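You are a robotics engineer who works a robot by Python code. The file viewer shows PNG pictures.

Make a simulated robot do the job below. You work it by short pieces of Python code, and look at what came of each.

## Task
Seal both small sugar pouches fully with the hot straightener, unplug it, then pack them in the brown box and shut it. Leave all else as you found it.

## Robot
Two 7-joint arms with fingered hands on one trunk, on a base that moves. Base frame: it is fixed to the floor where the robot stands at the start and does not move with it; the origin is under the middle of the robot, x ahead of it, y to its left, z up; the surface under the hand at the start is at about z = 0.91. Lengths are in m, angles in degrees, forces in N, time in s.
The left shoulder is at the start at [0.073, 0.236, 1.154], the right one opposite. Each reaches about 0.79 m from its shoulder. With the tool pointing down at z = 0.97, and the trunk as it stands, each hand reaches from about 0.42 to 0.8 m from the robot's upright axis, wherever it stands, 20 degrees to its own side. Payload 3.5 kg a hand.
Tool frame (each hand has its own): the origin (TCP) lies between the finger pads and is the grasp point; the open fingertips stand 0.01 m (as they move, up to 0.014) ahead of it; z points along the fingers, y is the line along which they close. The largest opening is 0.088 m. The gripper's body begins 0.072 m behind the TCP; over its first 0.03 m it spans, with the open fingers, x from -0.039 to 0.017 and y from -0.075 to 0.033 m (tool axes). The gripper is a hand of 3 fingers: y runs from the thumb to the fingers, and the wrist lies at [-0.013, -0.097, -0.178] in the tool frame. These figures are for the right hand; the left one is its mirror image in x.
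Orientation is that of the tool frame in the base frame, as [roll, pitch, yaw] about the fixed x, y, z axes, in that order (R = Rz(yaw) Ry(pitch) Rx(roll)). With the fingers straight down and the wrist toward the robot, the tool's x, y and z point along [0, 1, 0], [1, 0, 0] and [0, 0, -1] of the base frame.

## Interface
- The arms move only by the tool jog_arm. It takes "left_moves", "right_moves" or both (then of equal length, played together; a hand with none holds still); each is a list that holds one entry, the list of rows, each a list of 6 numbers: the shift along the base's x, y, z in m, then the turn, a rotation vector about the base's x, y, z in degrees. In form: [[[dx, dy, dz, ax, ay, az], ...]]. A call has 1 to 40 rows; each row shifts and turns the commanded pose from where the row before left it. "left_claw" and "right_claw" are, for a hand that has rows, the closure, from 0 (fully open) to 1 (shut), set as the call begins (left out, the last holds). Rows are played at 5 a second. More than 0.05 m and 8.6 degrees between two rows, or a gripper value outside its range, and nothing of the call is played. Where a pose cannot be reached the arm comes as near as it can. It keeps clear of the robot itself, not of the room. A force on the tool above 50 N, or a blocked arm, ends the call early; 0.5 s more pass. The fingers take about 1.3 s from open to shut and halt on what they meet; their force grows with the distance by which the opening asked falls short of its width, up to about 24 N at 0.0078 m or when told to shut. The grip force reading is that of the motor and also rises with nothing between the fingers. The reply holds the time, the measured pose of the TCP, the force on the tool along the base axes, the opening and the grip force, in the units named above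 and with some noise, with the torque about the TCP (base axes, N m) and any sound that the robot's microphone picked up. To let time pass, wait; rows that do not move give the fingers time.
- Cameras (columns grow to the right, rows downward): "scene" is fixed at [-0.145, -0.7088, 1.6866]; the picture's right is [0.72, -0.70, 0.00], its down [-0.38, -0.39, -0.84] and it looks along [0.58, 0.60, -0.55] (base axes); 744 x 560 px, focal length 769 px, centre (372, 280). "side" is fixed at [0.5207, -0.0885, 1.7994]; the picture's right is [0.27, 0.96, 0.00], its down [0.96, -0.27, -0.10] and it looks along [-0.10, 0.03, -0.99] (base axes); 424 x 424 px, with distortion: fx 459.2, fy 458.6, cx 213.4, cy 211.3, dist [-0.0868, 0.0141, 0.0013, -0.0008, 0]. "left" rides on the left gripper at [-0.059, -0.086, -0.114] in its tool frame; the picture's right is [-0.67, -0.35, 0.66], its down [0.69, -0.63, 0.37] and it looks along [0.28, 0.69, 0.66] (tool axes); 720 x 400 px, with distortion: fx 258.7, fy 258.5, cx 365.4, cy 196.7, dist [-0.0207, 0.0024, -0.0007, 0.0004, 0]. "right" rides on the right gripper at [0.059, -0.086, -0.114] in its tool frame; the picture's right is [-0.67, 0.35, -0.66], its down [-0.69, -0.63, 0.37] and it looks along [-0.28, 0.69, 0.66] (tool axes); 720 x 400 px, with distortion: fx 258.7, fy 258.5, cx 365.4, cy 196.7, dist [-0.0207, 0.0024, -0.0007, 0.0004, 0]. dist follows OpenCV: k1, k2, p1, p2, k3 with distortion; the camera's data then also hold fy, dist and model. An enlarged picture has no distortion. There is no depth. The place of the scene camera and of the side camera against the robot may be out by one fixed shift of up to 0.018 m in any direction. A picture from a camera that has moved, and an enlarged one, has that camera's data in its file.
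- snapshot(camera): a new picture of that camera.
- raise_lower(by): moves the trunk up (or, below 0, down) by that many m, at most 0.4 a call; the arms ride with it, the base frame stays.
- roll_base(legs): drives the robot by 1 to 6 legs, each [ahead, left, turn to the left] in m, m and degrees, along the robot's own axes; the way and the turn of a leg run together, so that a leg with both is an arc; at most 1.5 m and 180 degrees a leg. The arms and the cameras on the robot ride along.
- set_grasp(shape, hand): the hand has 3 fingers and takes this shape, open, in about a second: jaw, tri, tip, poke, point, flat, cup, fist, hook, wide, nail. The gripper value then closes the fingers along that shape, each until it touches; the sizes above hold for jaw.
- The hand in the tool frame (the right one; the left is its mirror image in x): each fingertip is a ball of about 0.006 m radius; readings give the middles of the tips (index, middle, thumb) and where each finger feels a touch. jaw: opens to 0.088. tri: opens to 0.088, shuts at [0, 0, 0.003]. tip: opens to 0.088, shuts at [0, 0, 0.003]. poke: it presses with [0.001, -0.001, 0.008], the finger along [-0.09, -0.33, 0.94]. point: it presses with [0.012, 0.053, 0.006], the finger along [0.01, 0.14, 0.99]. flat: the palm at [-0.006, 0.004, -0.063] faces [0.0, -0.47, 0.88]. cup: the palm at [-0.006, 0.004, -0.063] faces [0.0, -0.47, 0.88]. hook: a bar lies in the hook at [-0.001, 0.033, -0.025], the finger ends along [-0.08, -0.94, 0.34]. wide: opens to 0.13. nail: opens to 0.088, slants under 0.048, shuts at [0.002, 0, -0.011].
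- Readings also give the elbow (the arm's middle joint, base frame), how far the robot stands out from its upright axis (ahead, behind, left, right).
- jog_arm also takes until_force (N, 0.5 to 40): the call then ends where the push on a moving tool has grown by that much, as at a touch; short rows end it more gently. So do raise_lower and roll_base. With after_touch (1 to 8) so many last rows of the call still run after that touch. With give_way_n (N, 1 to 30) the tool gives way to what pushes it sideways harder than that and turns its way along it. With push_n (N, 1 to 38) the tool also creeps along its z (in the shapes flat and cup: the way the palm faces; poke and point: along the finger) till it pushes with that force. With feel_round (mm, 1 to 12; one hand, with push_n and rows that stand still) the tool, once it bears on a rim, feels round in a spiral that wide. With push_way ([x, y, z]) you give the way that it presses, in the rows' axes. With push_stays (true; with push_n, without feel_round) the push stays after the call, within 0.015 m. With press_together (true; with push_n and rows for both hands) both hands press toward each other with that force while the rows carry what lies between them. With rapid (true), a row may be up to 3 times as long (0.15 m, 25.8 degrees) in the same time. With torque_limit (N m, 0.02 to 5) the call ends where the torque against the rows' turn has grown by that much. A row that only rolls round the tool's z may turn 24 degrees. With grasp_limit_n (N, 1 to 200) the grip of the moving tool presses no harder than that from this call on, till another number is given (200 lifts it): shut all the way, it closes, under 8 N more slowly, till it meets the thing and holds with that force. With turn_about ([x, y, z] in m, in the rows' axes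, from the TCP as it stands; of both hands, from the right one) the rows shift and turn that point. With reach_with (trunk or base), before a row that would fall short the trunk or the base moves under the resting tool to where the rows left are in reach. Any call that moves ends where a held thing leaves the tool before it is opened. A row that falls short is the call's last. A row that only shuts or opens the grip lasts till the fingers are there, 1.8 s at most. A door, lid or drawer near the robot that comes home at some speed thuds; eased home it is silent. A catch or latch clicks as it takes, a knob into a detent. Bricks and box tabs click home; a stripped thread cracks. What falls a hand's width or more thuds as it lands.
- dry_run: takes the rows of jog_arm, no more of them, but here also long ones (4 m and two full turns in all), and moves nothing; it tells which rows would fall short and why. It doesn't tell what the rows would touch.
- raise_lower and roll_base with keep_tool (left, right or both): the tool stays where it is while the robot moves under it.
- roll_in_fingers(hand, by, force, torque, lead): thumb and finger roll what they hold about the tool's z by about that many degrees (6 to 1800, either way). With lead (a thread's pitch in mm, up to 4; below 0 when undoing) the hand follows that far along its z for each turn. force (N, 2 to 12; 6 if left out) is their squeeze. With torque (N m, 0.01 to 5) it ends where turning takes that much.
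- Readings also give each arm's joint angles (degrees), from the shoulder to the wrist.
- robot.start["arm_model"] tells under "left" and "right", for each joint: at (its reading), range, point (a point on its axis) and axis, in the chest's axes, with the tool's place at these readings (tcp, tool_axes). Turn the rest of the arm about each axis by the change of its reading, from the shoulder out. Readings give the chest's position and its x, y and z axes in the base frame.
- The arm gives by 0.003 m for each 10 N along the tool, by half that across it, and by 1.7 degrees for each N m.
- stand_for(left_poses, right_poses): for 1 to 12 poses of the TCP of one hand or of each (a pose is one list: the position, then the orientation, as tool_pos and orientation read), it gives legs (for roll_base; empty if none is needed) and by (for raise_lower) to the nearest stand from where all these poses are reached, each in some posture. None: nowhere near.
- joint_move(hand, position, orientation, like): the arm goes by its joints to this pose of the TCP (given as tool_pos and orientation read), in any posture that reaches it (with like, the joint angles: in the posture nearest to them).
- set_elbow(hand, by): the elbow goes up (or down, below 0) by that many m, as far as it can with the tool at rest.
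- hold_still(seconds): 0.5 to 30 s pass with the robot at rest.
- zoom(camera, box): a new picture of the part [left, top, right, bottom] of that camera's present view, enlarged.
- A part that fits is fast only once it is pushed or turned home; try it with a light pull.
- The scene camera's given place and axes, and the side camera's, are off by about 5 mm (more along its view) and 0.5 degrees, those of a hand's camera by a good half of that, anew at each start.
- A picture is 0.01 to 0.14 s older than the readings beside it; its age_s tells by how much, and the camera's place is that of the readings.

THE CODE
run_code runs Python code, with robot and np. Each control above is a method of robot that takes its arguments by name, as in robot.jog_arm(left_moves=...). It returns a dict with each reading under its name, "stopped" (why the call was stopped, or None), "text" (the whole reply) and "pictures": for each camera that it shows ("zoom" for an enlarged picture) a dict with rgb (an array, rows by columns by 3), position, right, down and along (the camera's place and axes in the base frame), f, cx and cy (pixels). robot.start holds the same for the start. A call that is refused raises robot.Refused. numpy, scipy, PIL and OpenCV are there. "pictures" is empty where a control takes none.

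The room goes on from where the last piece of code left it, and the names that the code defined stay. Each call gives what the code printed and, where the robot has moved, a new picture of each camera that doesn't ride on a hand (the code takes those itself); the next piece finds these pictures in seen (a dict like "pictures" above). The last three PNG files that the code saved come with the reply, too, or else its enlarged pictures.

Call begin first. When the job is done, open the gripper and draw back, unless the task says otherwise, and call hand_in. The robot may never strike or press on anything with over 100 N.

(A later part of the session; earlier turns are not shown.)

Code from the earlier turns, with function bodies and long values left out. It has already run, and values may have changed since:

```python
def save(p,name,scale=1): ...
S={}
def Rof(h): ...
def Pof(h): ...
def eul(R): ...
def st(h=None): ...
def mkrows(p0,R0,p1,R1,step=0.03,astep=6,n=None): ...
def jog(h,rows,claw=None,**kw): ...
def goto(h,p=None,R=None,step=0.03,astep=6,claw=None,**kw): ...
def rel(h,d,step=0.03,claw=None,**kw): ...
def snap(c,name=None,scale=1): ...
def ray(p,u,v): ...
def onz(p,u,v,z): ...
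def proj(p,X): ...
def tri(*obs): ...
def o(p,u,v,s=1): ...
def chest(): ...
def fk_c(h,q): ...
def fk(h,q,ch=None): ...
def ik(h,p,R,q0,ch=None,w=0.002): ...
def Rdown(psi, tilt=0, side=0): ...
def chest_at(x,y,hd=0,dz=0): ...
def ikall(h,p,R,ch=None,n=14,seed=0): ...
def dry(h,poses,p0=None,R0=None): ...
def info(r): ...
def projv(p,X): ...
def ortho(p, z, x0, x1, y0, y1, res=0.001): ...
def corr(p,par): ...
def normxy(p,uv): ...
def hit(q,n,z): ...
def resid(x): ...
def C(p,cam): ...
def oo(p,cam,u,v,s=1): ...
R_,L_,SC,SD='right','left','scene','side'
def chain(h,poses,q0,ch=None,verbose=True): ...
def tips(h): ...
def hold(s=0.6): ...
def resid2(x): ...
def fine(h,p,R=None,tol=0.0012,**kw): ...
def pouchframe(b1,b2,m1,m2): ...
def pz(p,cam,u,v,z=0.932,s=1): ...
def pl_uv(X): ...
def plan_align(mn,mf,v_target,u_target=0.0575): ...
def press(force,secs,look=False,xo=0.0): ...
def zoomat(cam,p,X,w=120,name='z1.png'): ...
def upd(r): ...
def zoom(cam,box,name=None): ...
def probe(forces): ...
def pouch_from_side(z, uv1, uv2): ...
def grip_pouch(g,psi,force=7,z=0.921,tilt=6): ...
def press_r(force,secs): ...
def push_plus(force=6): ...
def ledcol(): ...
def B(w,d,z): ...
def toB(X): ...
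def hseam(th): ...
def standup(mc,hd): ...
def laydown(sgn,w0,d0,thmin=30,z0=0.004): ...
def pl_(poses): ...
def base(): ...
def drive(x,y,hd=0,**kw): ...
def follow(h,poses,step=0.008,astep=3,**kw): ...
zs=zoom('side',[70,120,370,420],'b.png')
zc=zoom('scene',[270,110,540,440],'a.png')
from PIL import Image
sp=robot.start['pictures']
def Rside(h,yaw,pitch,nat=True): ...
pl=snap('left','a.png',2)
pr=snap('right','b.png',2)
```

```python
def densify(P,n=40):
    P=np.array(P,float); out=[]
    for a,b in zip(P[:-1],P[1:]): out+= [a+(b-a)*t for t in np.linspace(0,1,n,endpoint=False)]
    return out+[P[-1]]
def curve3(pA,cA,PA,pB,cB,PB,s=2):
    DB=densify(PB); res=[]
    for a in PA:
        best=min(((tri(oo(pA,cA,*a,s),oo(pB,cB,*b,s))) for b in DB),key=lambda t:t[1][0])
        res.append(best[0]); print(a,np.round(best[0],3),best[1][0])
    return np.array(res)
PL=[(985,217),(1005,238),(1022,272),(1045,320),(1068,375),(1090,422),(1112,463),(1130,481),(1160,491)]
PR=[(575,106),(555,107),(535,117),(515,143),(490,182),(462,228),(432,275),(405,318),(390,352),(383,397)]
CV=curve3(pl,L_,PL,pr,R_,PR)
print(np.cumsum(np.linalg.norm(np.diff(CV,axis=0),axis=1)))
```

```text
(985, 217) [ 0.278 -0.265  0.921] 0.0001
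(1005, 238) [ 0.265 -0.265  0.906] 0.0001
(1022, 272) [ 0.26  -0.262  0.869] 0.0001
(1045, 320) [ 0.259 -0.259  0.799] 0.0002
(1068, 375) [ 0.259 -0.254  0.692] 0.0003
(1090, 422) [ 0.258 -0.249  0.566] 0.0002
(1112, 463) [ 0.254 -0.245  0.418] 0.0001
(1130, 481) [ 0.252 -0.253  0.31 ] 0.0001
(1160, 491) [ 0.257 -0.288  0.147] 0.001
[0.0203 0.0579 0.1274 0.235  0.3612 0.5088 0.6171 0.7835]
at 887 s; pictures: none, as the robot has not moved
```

```python
RL1=Rside('left',-10,35,False)
r=follow('left',[(np.array([0.14,-0.2,0.95]),RL1),(np.array([0.14,-0.235,0.71]),RL1)],step=0.03,astep=7); st('left')
r=upd(robot.raise_lower(by=-0.2)); st(); print(S['chest position'],S['chest axes'])
dry('left',[(np.array([0.262,-0.248,0.495]),RL1)])
pl=snap('left','a.png',2)
```

```text
left pos [0.1412, -0.2338, 0.7112] ori [179.8, -55.0, -10.0] F [0.4, -0.8, -0.3] T [-0.03, 0.01, -0.03] gap 0.0833 gf 0.0 j [31.9, 57.1, -64.7, 96.9, 16.8, 2.9, -35.1] elb [-0.15, 0.0584, 0.9822]
t 892.3 stopped None
left pos [0.1401, -0.234, 0.5116] ori [179.8, -54.9, -9.9] F [-0.7, 0.8, 0.6] T [-0.04, -0.02, 0.0] gap 0.0833 gf 0.1 j [25.0, 67.6, -44.2, 121.3, 2.4, -8.6, -22.3] elb [-0.1339, 0.0987, 0.7499]
right pos [0.0367, -0.6621, 0.9714] ori [180.0, 0.5, 119.7] F [-0.3, 0.9, 0.1] T [-0.01, 0.01, -0.01] gap 0.0425 gf 0.1 j [96.4, 138.9, -22.2, 133.7, 164.3, -81.6, 35.1] elb [-0.2562, -0.8812, 1.0547]
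t 895.3 stopped None
[-0.2218, -0.4059, 0.915] [[0.8838, -0.0046, -0.4679], [0.0051, 1.0, -0.0001], [0.4679, -0.0023, 0.8838]]
2 every row is in reach
left fingertips at the last pose, as now bent (base frame): [[0.254, -0.296, 0.487], [0.263, -0.298, 0.498], [0.273, -0.198, 0.492]]
at 895 s; pictures: scene, side, a.png
```

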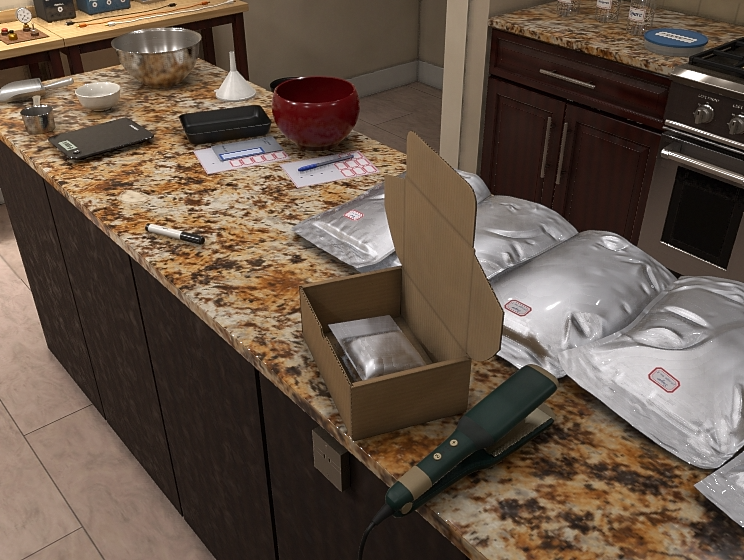

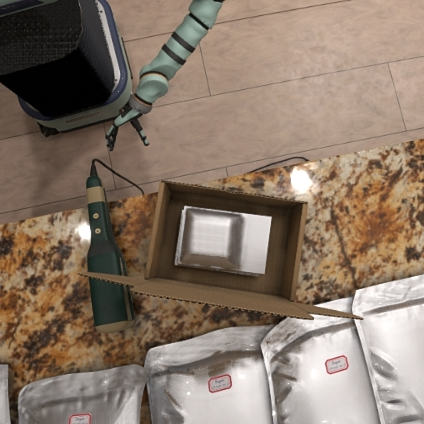

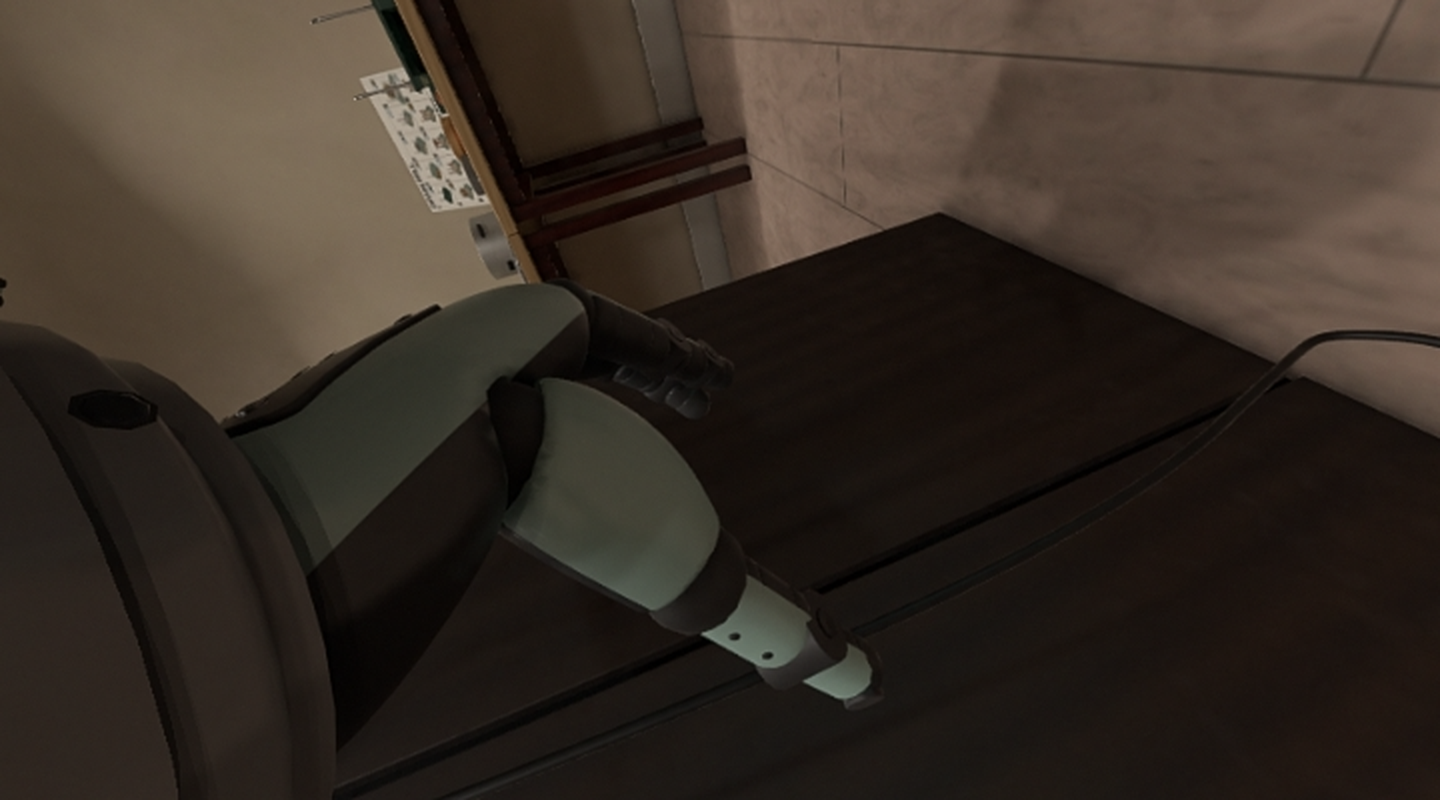

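```python
pl0=None
PL2=[(460,798),(600,738),(750,678),(870,630),(1000,570),(1100,513),(1170,466),(1230,415),(1300,350)]
CV2=curve3(pl,L_,PL2,pr,R_,PR)
def cordat(z,CVx):
    o=np.argsort(CVx[:,2]); return np.array([np.interp(z,CVx[o,2],CVx[o,0]),np.interp(z,CVx[o,2],CVx[o,1]),z])
G1=cordat(0.46,CV2); print(G1,cordat(0.46,CV))
tg=G1+RL1[:,2]*0.003
r=goto('left',tg-RL1[:,2]*0.05,RL1,step=0.02,claw=0.45); r=goto('left',tg,RL1,step=0.008); hold(0.5); st('left')
pl=snap('left','a.png',2); z=zoom('left',[280,170,460,340],'b.png')
```

```text
(460, 798) [ 0.262 -0.25   0.659] 0.0001
(600, 738) [ 0.26  -0.248  0.599] 0.0003
(750, 678) [ 0.26  -0.245  0.532] 0.0004
(870, 630) [ 0.259 -0.242  0.475] 0.0003
(1000, 570) [ 0.257 -0.241  0.409] 0.0001
(1100, 513) [ 0.256 -0.245  0.349] 0.0003
(1170, 466) [ 0.254 -0.25   0.301] 0.0004
(1230, 415) [ 0.255 -0.262  0.244] 0.0001
(1300, 350) [ 0.258 -0.283  0.159] 0.0002
[ 0.2587 -0.2422  0.46  ] [ 0.255  -0.2465  0.46  ]
left pos [0.2624, -0.2424, 0.4582] ori [-180.0, -55.1, -9.7] F [0.3, 0.1, 0.2] T [-0.01, -0.01, -0.01] gap 0.0483 gf 0.0 j [50.4, 58.1, -60.4, 92.0, 4.5, 3.9, -22.2] elb [-0.0323, 0.0456, 0.727]
t 899.0 stopped None
at 899 s; pictures: scene, side, a.png, b.png
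```

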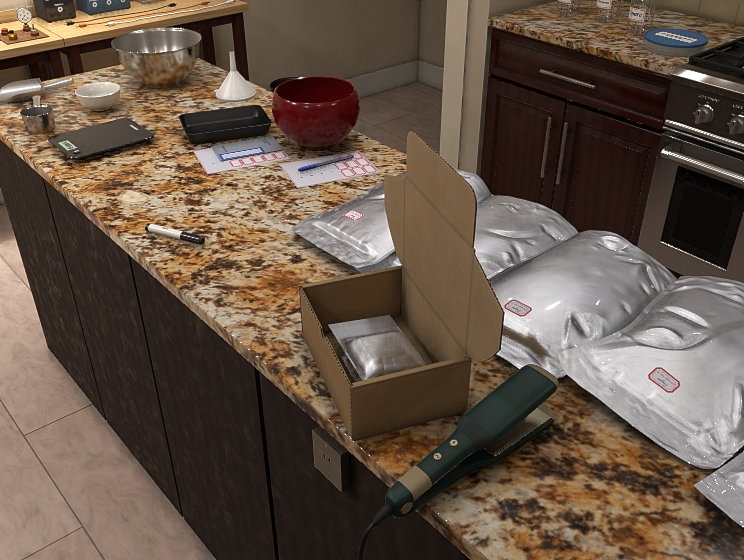

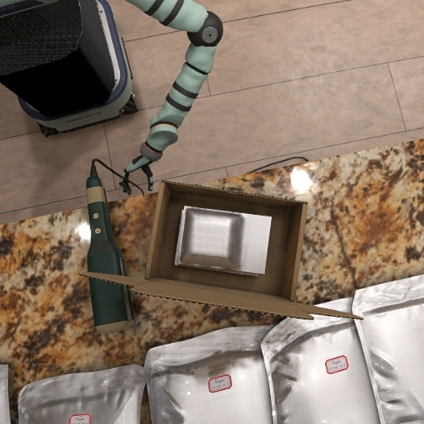

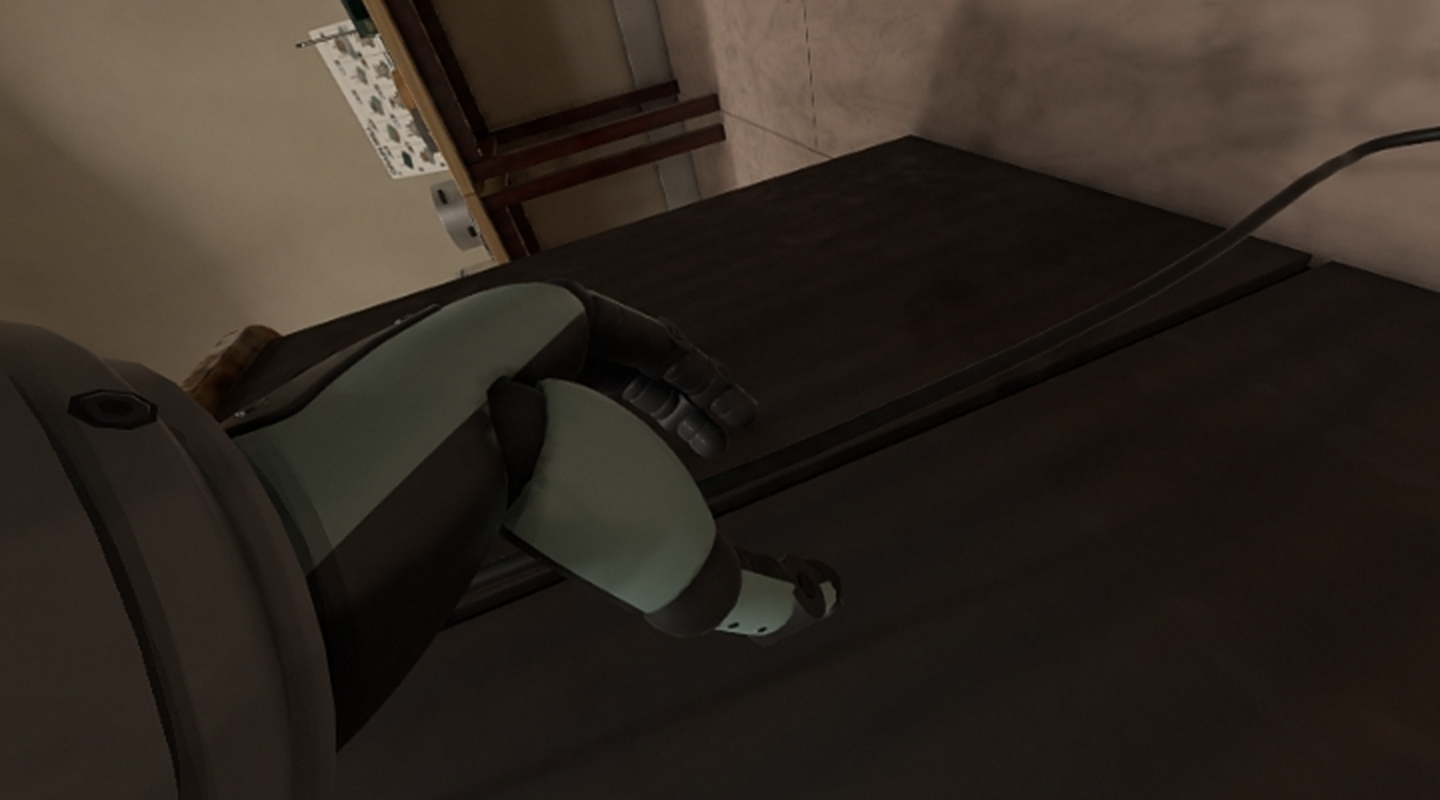

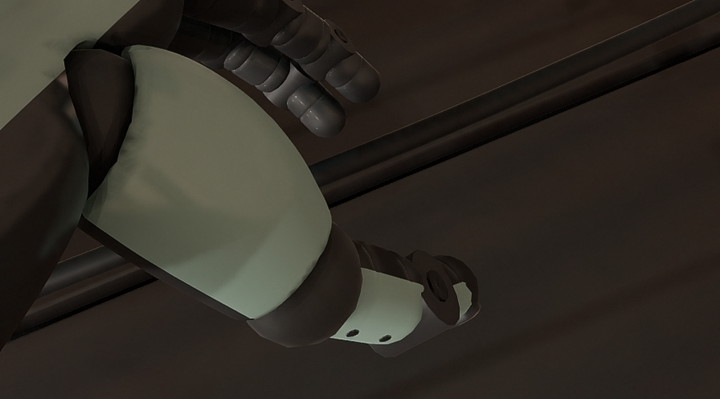

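```python
r=jog('left',[[0]*6]*6,claw=1.0,grasp_limit_n=15); st('left'); print(S.get('left_touch'))
pl=snap('left','a.png',2); z=zoom('left',[280,170,460,340],'b.png')
```

```text
left pos [0.2623, -0.2424, 0.4584] ori [-180.0, -55.1, -9.7] F [-0.1, -0.5, 0.6] T [-0.03, 0.02, 0.03] gap 0.0 gf 15.4 j [50.4, 58.2, -60.4, 92.0, 4.5, 3.9, -22.1] elb [-0.0345, 0.044, 0.7311]
t 902.1 stopped None
None
at 903 s; pictures: scene, side, a.png, b.png
```

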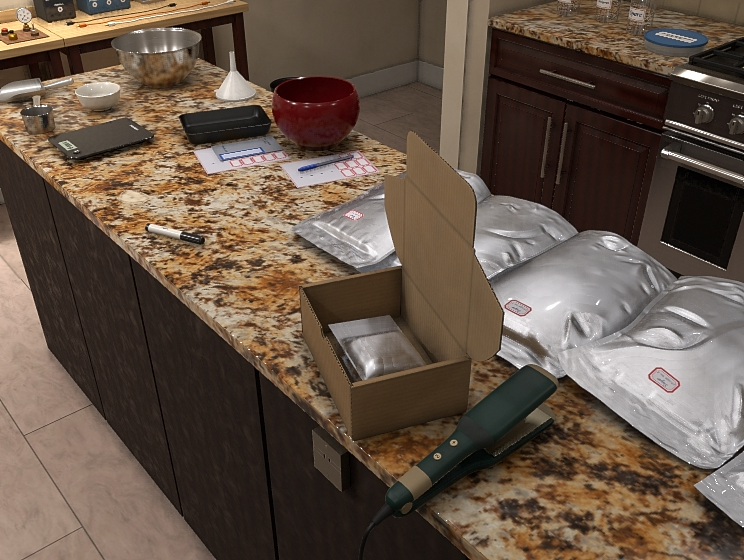

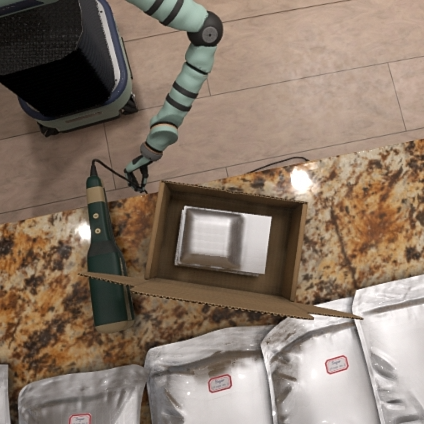

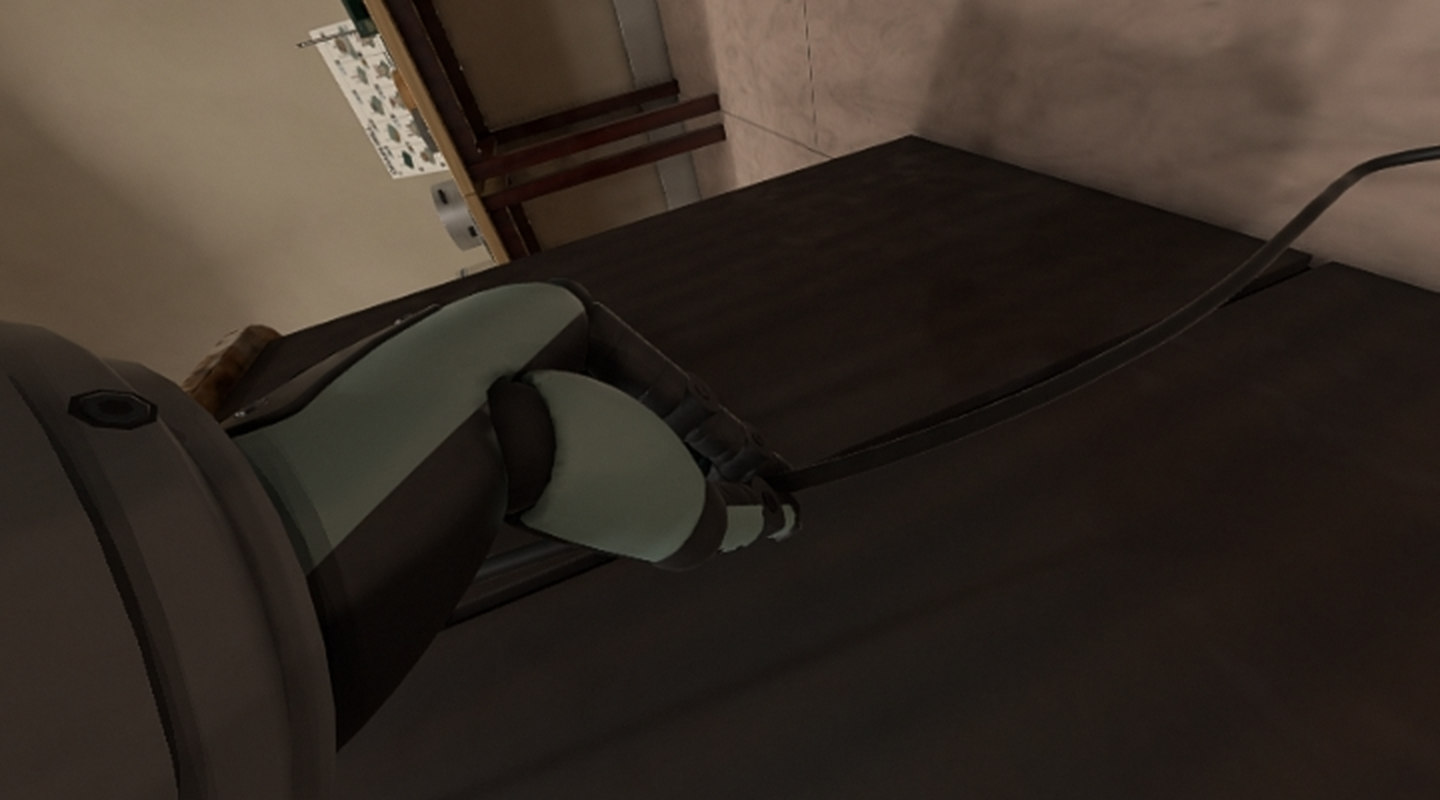

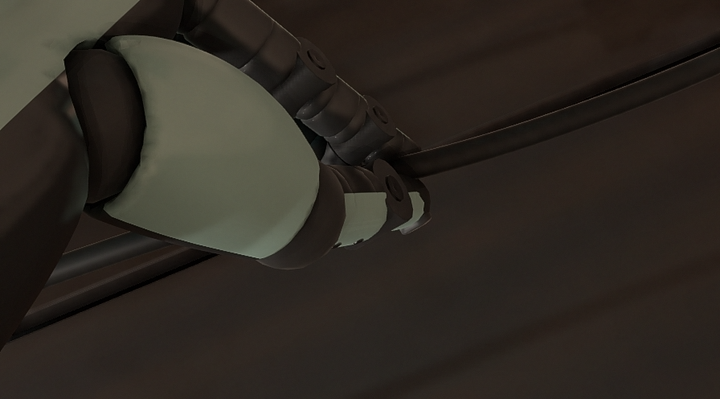

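```python
r=rel('left',[-0.04,-0.01,0.08],step=0.01,until_force=3); hold(0.5); st('left'); print(S.get('left_touch'))
pl=snap('left','a.png',2); pr=snap('right','b.png',2)
```

```text
left pos [0.2235, -0.2525, 0.5393] ori [-180.0, -55.1, -9.7] F [-1.1, -0.1, -1.4] T [-0.02, -0.01, 0.0] gap 0.0 gf 14.9 j [47.7, 68.9, -56.2, 114.8, 10.0, -10.8, -15.8] elb [-0.0518, 0.0824, 0.7713]
t 907.7 stopped None
None
at 908 s; pictures: scene, side, a.png, b.png
```

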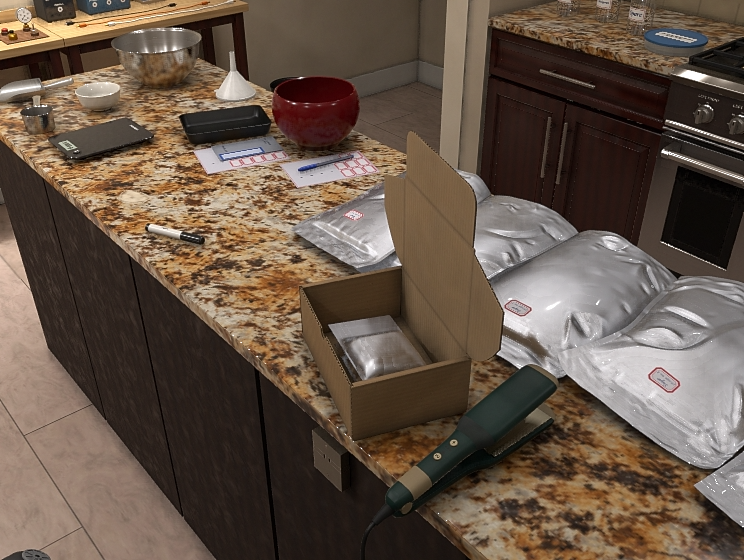

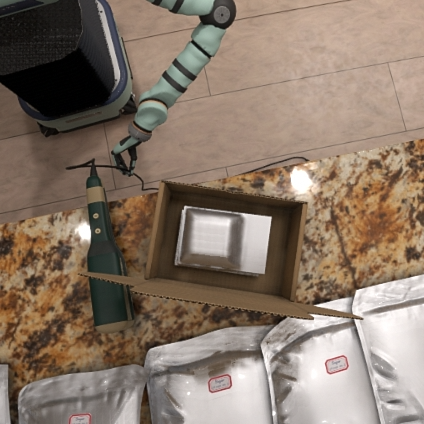

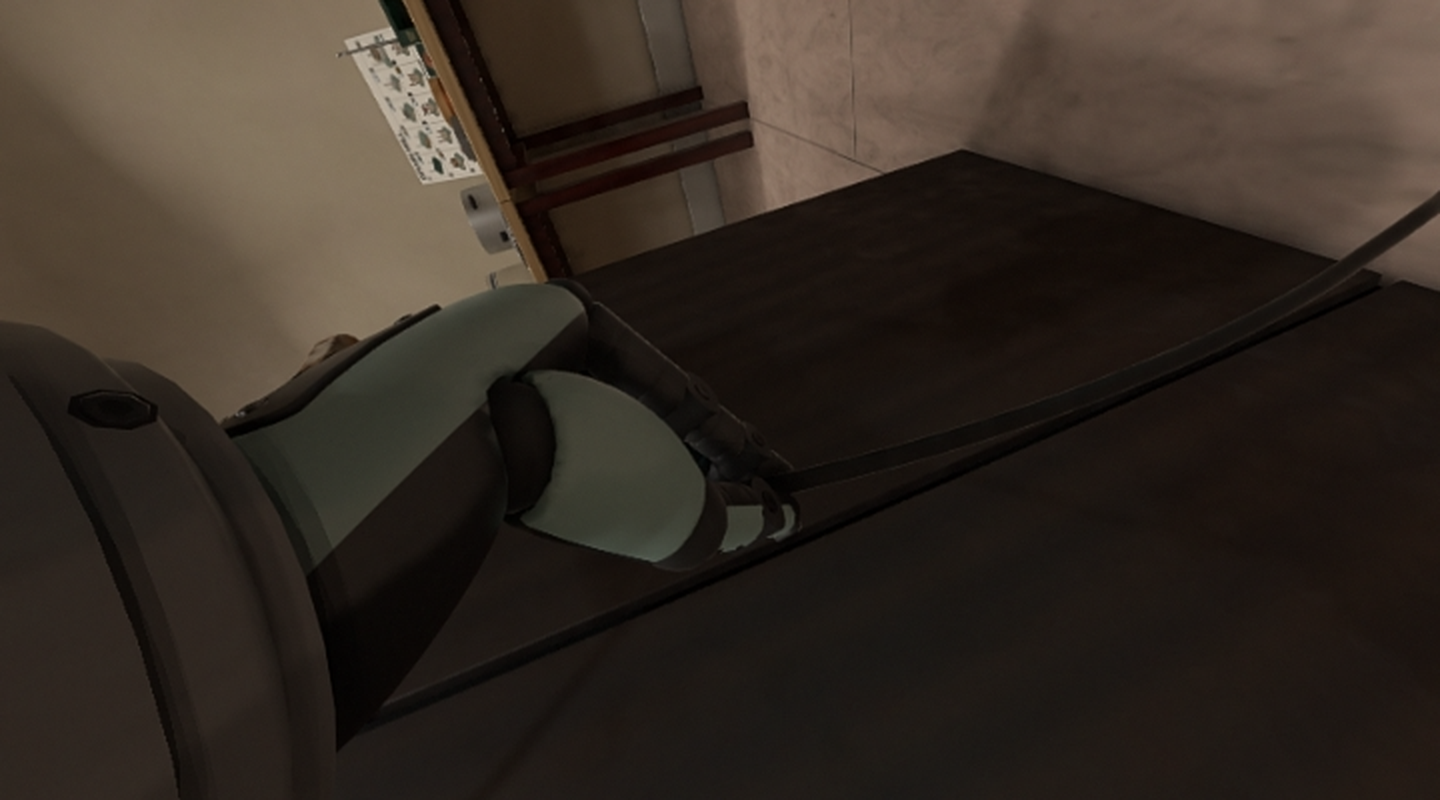

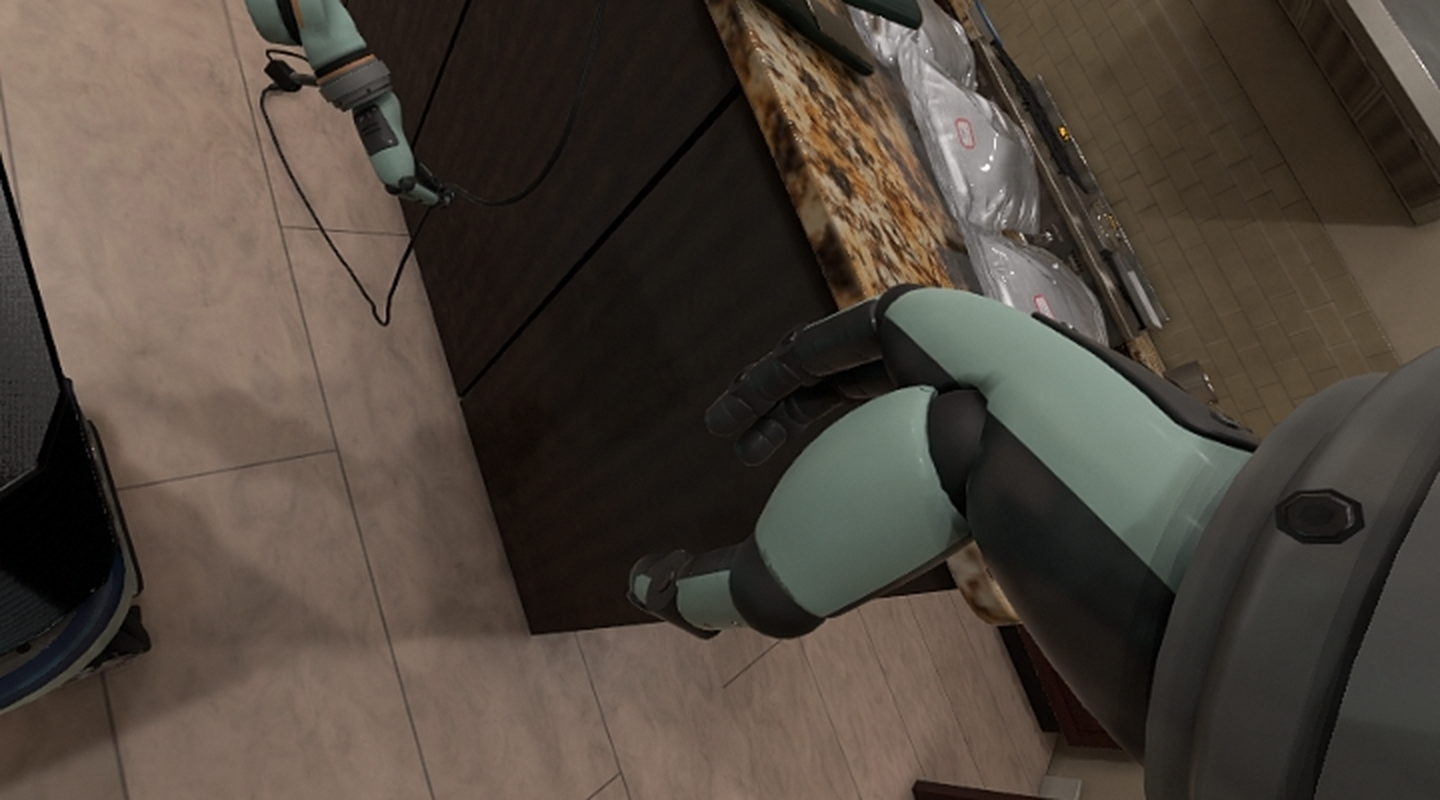

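```python
r=rel('left',[-0.04,-0.05,0.02],step=0.012)
r=upd(robot.raise_lower(by=0.2)); print(r['stopped']); st('left')
RLa=Rside('left',20,50,False)
path=[(np.array([0.15,-0.40,0.93]),RLa),(np.array([0.17,-0.43,1.10]),Rdown(-30,0,15)),(np.array([0.19,-0.43,1.24]),Rdown(-10,0,0))]
dry('left',path)
pr=snap('right','b.png',2)
```

```text
None
left pos [0.1831, -0.3021, 0.7553] ori [179.8, -54.9, -9.6] F [0.0, 0.1, -0.3] T [0.05, 0.02, 0.02] gap 0.0 gf 15.0 j [44.8, 51.8, -69.9, 98.4, 10.6, -9.5, -14.7] elb [-0.0945, 0.0295, 0.9923]
t 912.8 stopped None
9 every row is in reach
left fingertips at the last pose, as now bent (base frame): [[0.192, -0.433, 1.239], [0.188, -0.42, 1.242], [0.184, -0.428, 1.24]]
at 913 s; pictures: scene, side, b.png
```

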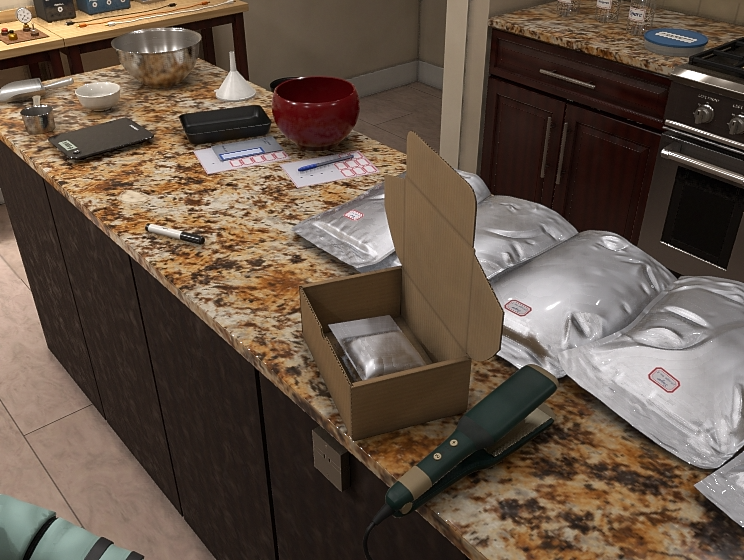

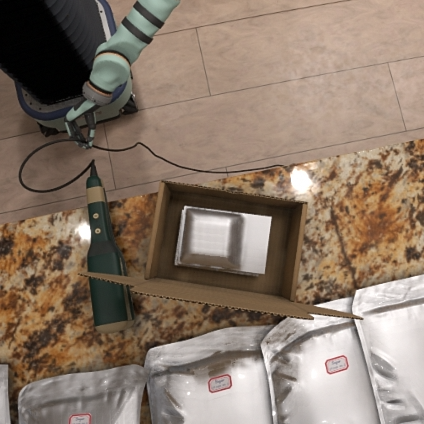

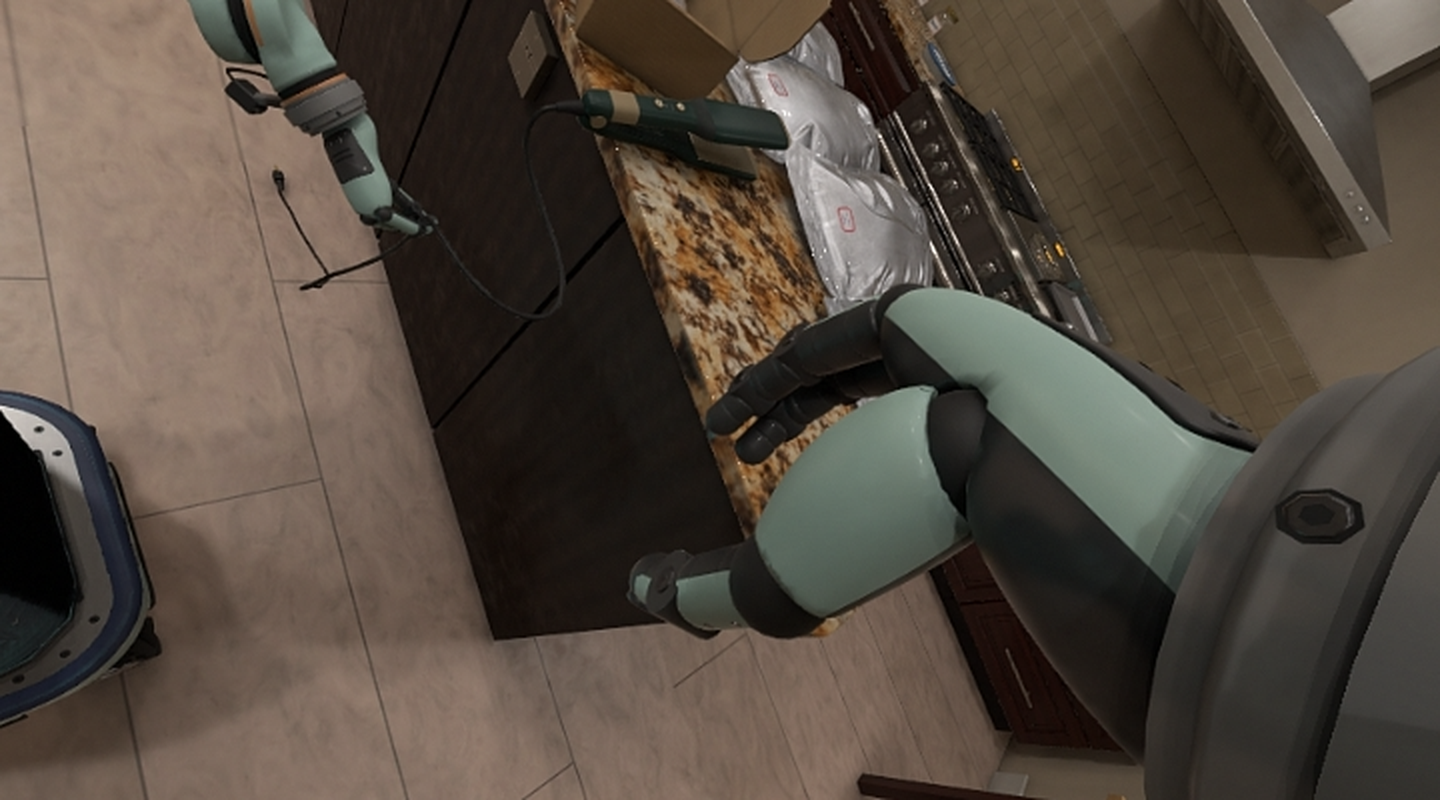

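```python
r=follow('left',path[:1],step=0.015,astep=4); st('left'); pr=snap('right','a.png',2)
r=follow('left',path[1:2],step=0.015,astep=4); st('left'); pr=snap('right','b.png',2)
```

```text
left pos [0.1502, -0.399, 0.9342] ori [-179.7, -40.2, 19.7] F [-0.4, 0.6, -1.7] T [0.01, 0.01, -0.01] gap 0.0 gf 14.8 j [60.1, 34.0, -55.3, 121.9, 50.4, -94.0, 30.5] elb [-0.0165, -0.0686, 1.0062]
t 916.9 stopped None
left pos [0.1701, -0.4306, 1.0976] ori [179.7, -14.8, 60.2] F [-0.6, -0.3, -0.1] T [0.02, 0.03, 0.0] gap 0.0 gf 14.7 j [89.0, 24.4, -42.8, 100.8, 97.5, -135.4, 90.4] elb [0.0461, -0.16, 1.1344]
t 921.0 stopped None
at 922 s; pictures: scene, side, a.png, b.png
```

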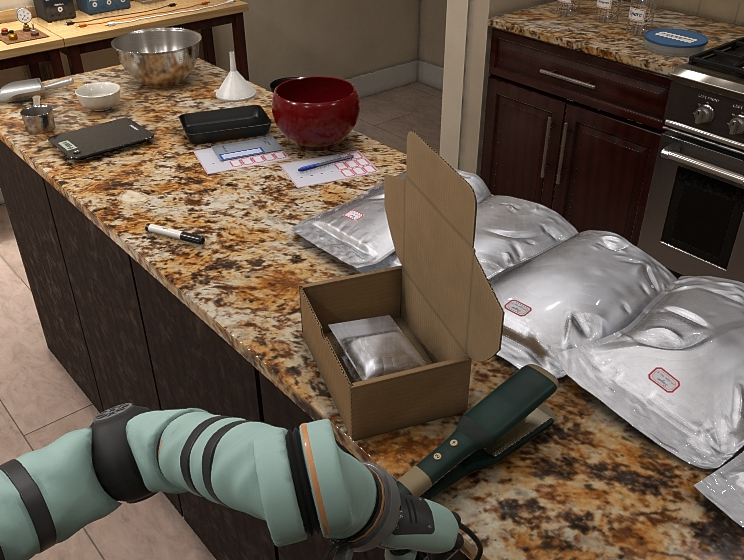

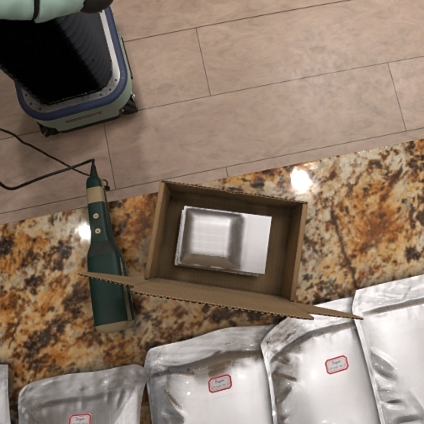

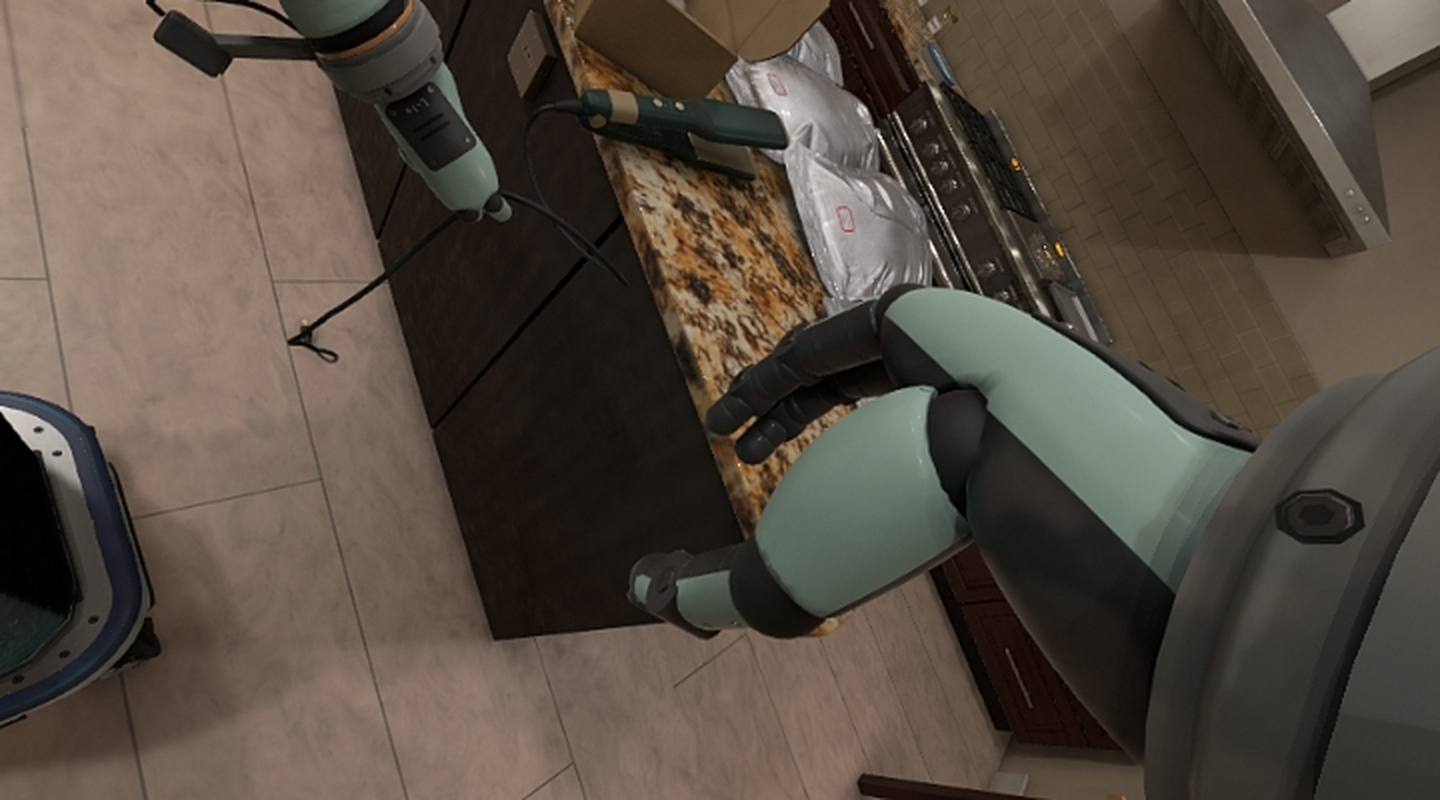

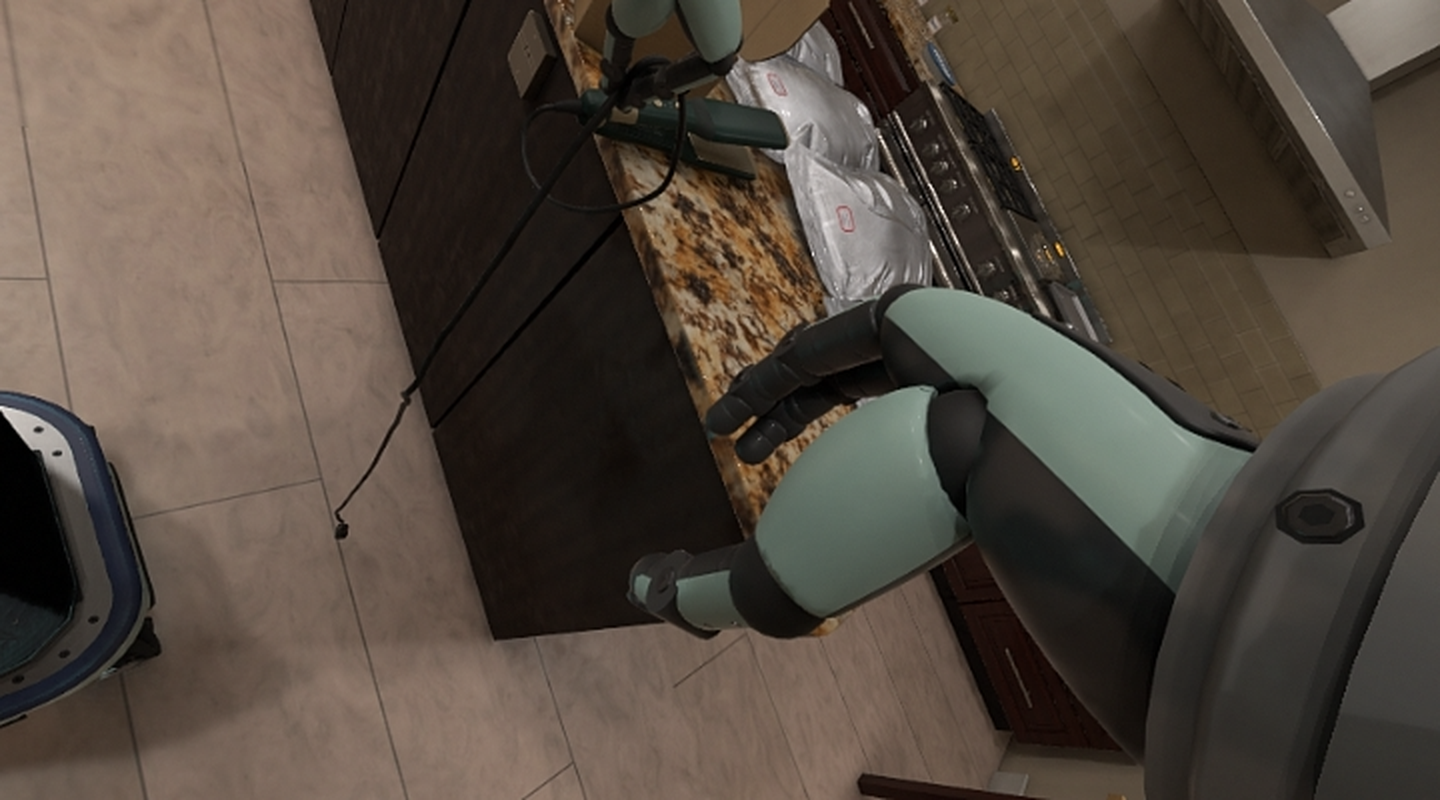

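```python
r=follow('left',[(np.array([0.19,-0.40,1.23]),Rdown(-20,0,5))],step=0.012,astep=4); 
r=upd(robot.set_elbow(hand='left',by=0.08)); hold(4); st()
RR1=Rside('right',25,35,True); print(np.round(RR1,2))
dry('right',[(np.array([0.06,-0.62,0.95]),RR1),(np.array([0.08,-0.52,0.70]),RR1),(np.array([0.2,-0.44,0.66]),RR1)])
pl=snap('left','a.png',2); pr=snap('right','b.png',2)
```

```text
left pos [0.1905, -0.4008, 1.2312] ori [-179.9, -5.1, 70.0] F [-0.3, 0.1, -0.7] T [-0.02, 0.0, -0.01] gap 0.0 gf 14.5 j [121.0, 43.2, -65.8, 84.7, 118.6, -107.3, 82.8] elb [0.0003, -0.1191, 1.3103]
right pos [0.0403, -0.6626, 1.1706] ori [-179.9, 0.1, 119.9] F [-0.2, -0.6, -0.4] T [0.0, -0.01, -0.03] gap 0.0425 gf 0.1 j [29.1, 121.9, 9.6, 125.5, 142.9, -69.0, 34.1] elb [-0.2618, -0.8948, 1.3102]
t 934.2 stopped None
[[ 0.52  0.42  0.74]
 [ 0.24 -0.91  0.35]
 [ 0.82  0.   -0.57]]
13 right hand would fall short: row 3, 4, 5, 6, 7, 8, 9, 10, 11, 12, 13 (row 3: joint 4 at its end (1 is at the shoulder); short by 0.005 m and 3.0 degrees; another posture of the arm reaches the last pose; with reach_with the robot looks for a place from which the rows are in reach)
right fingertips at the last pose, as now bent (base frame): [[0.216, -0.463, 0.662], [0.209, -0.466, 0.65], [0.19, -0.413, 0.658]]
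at 936 s; pictures: scene, side, a.png, b.png
```

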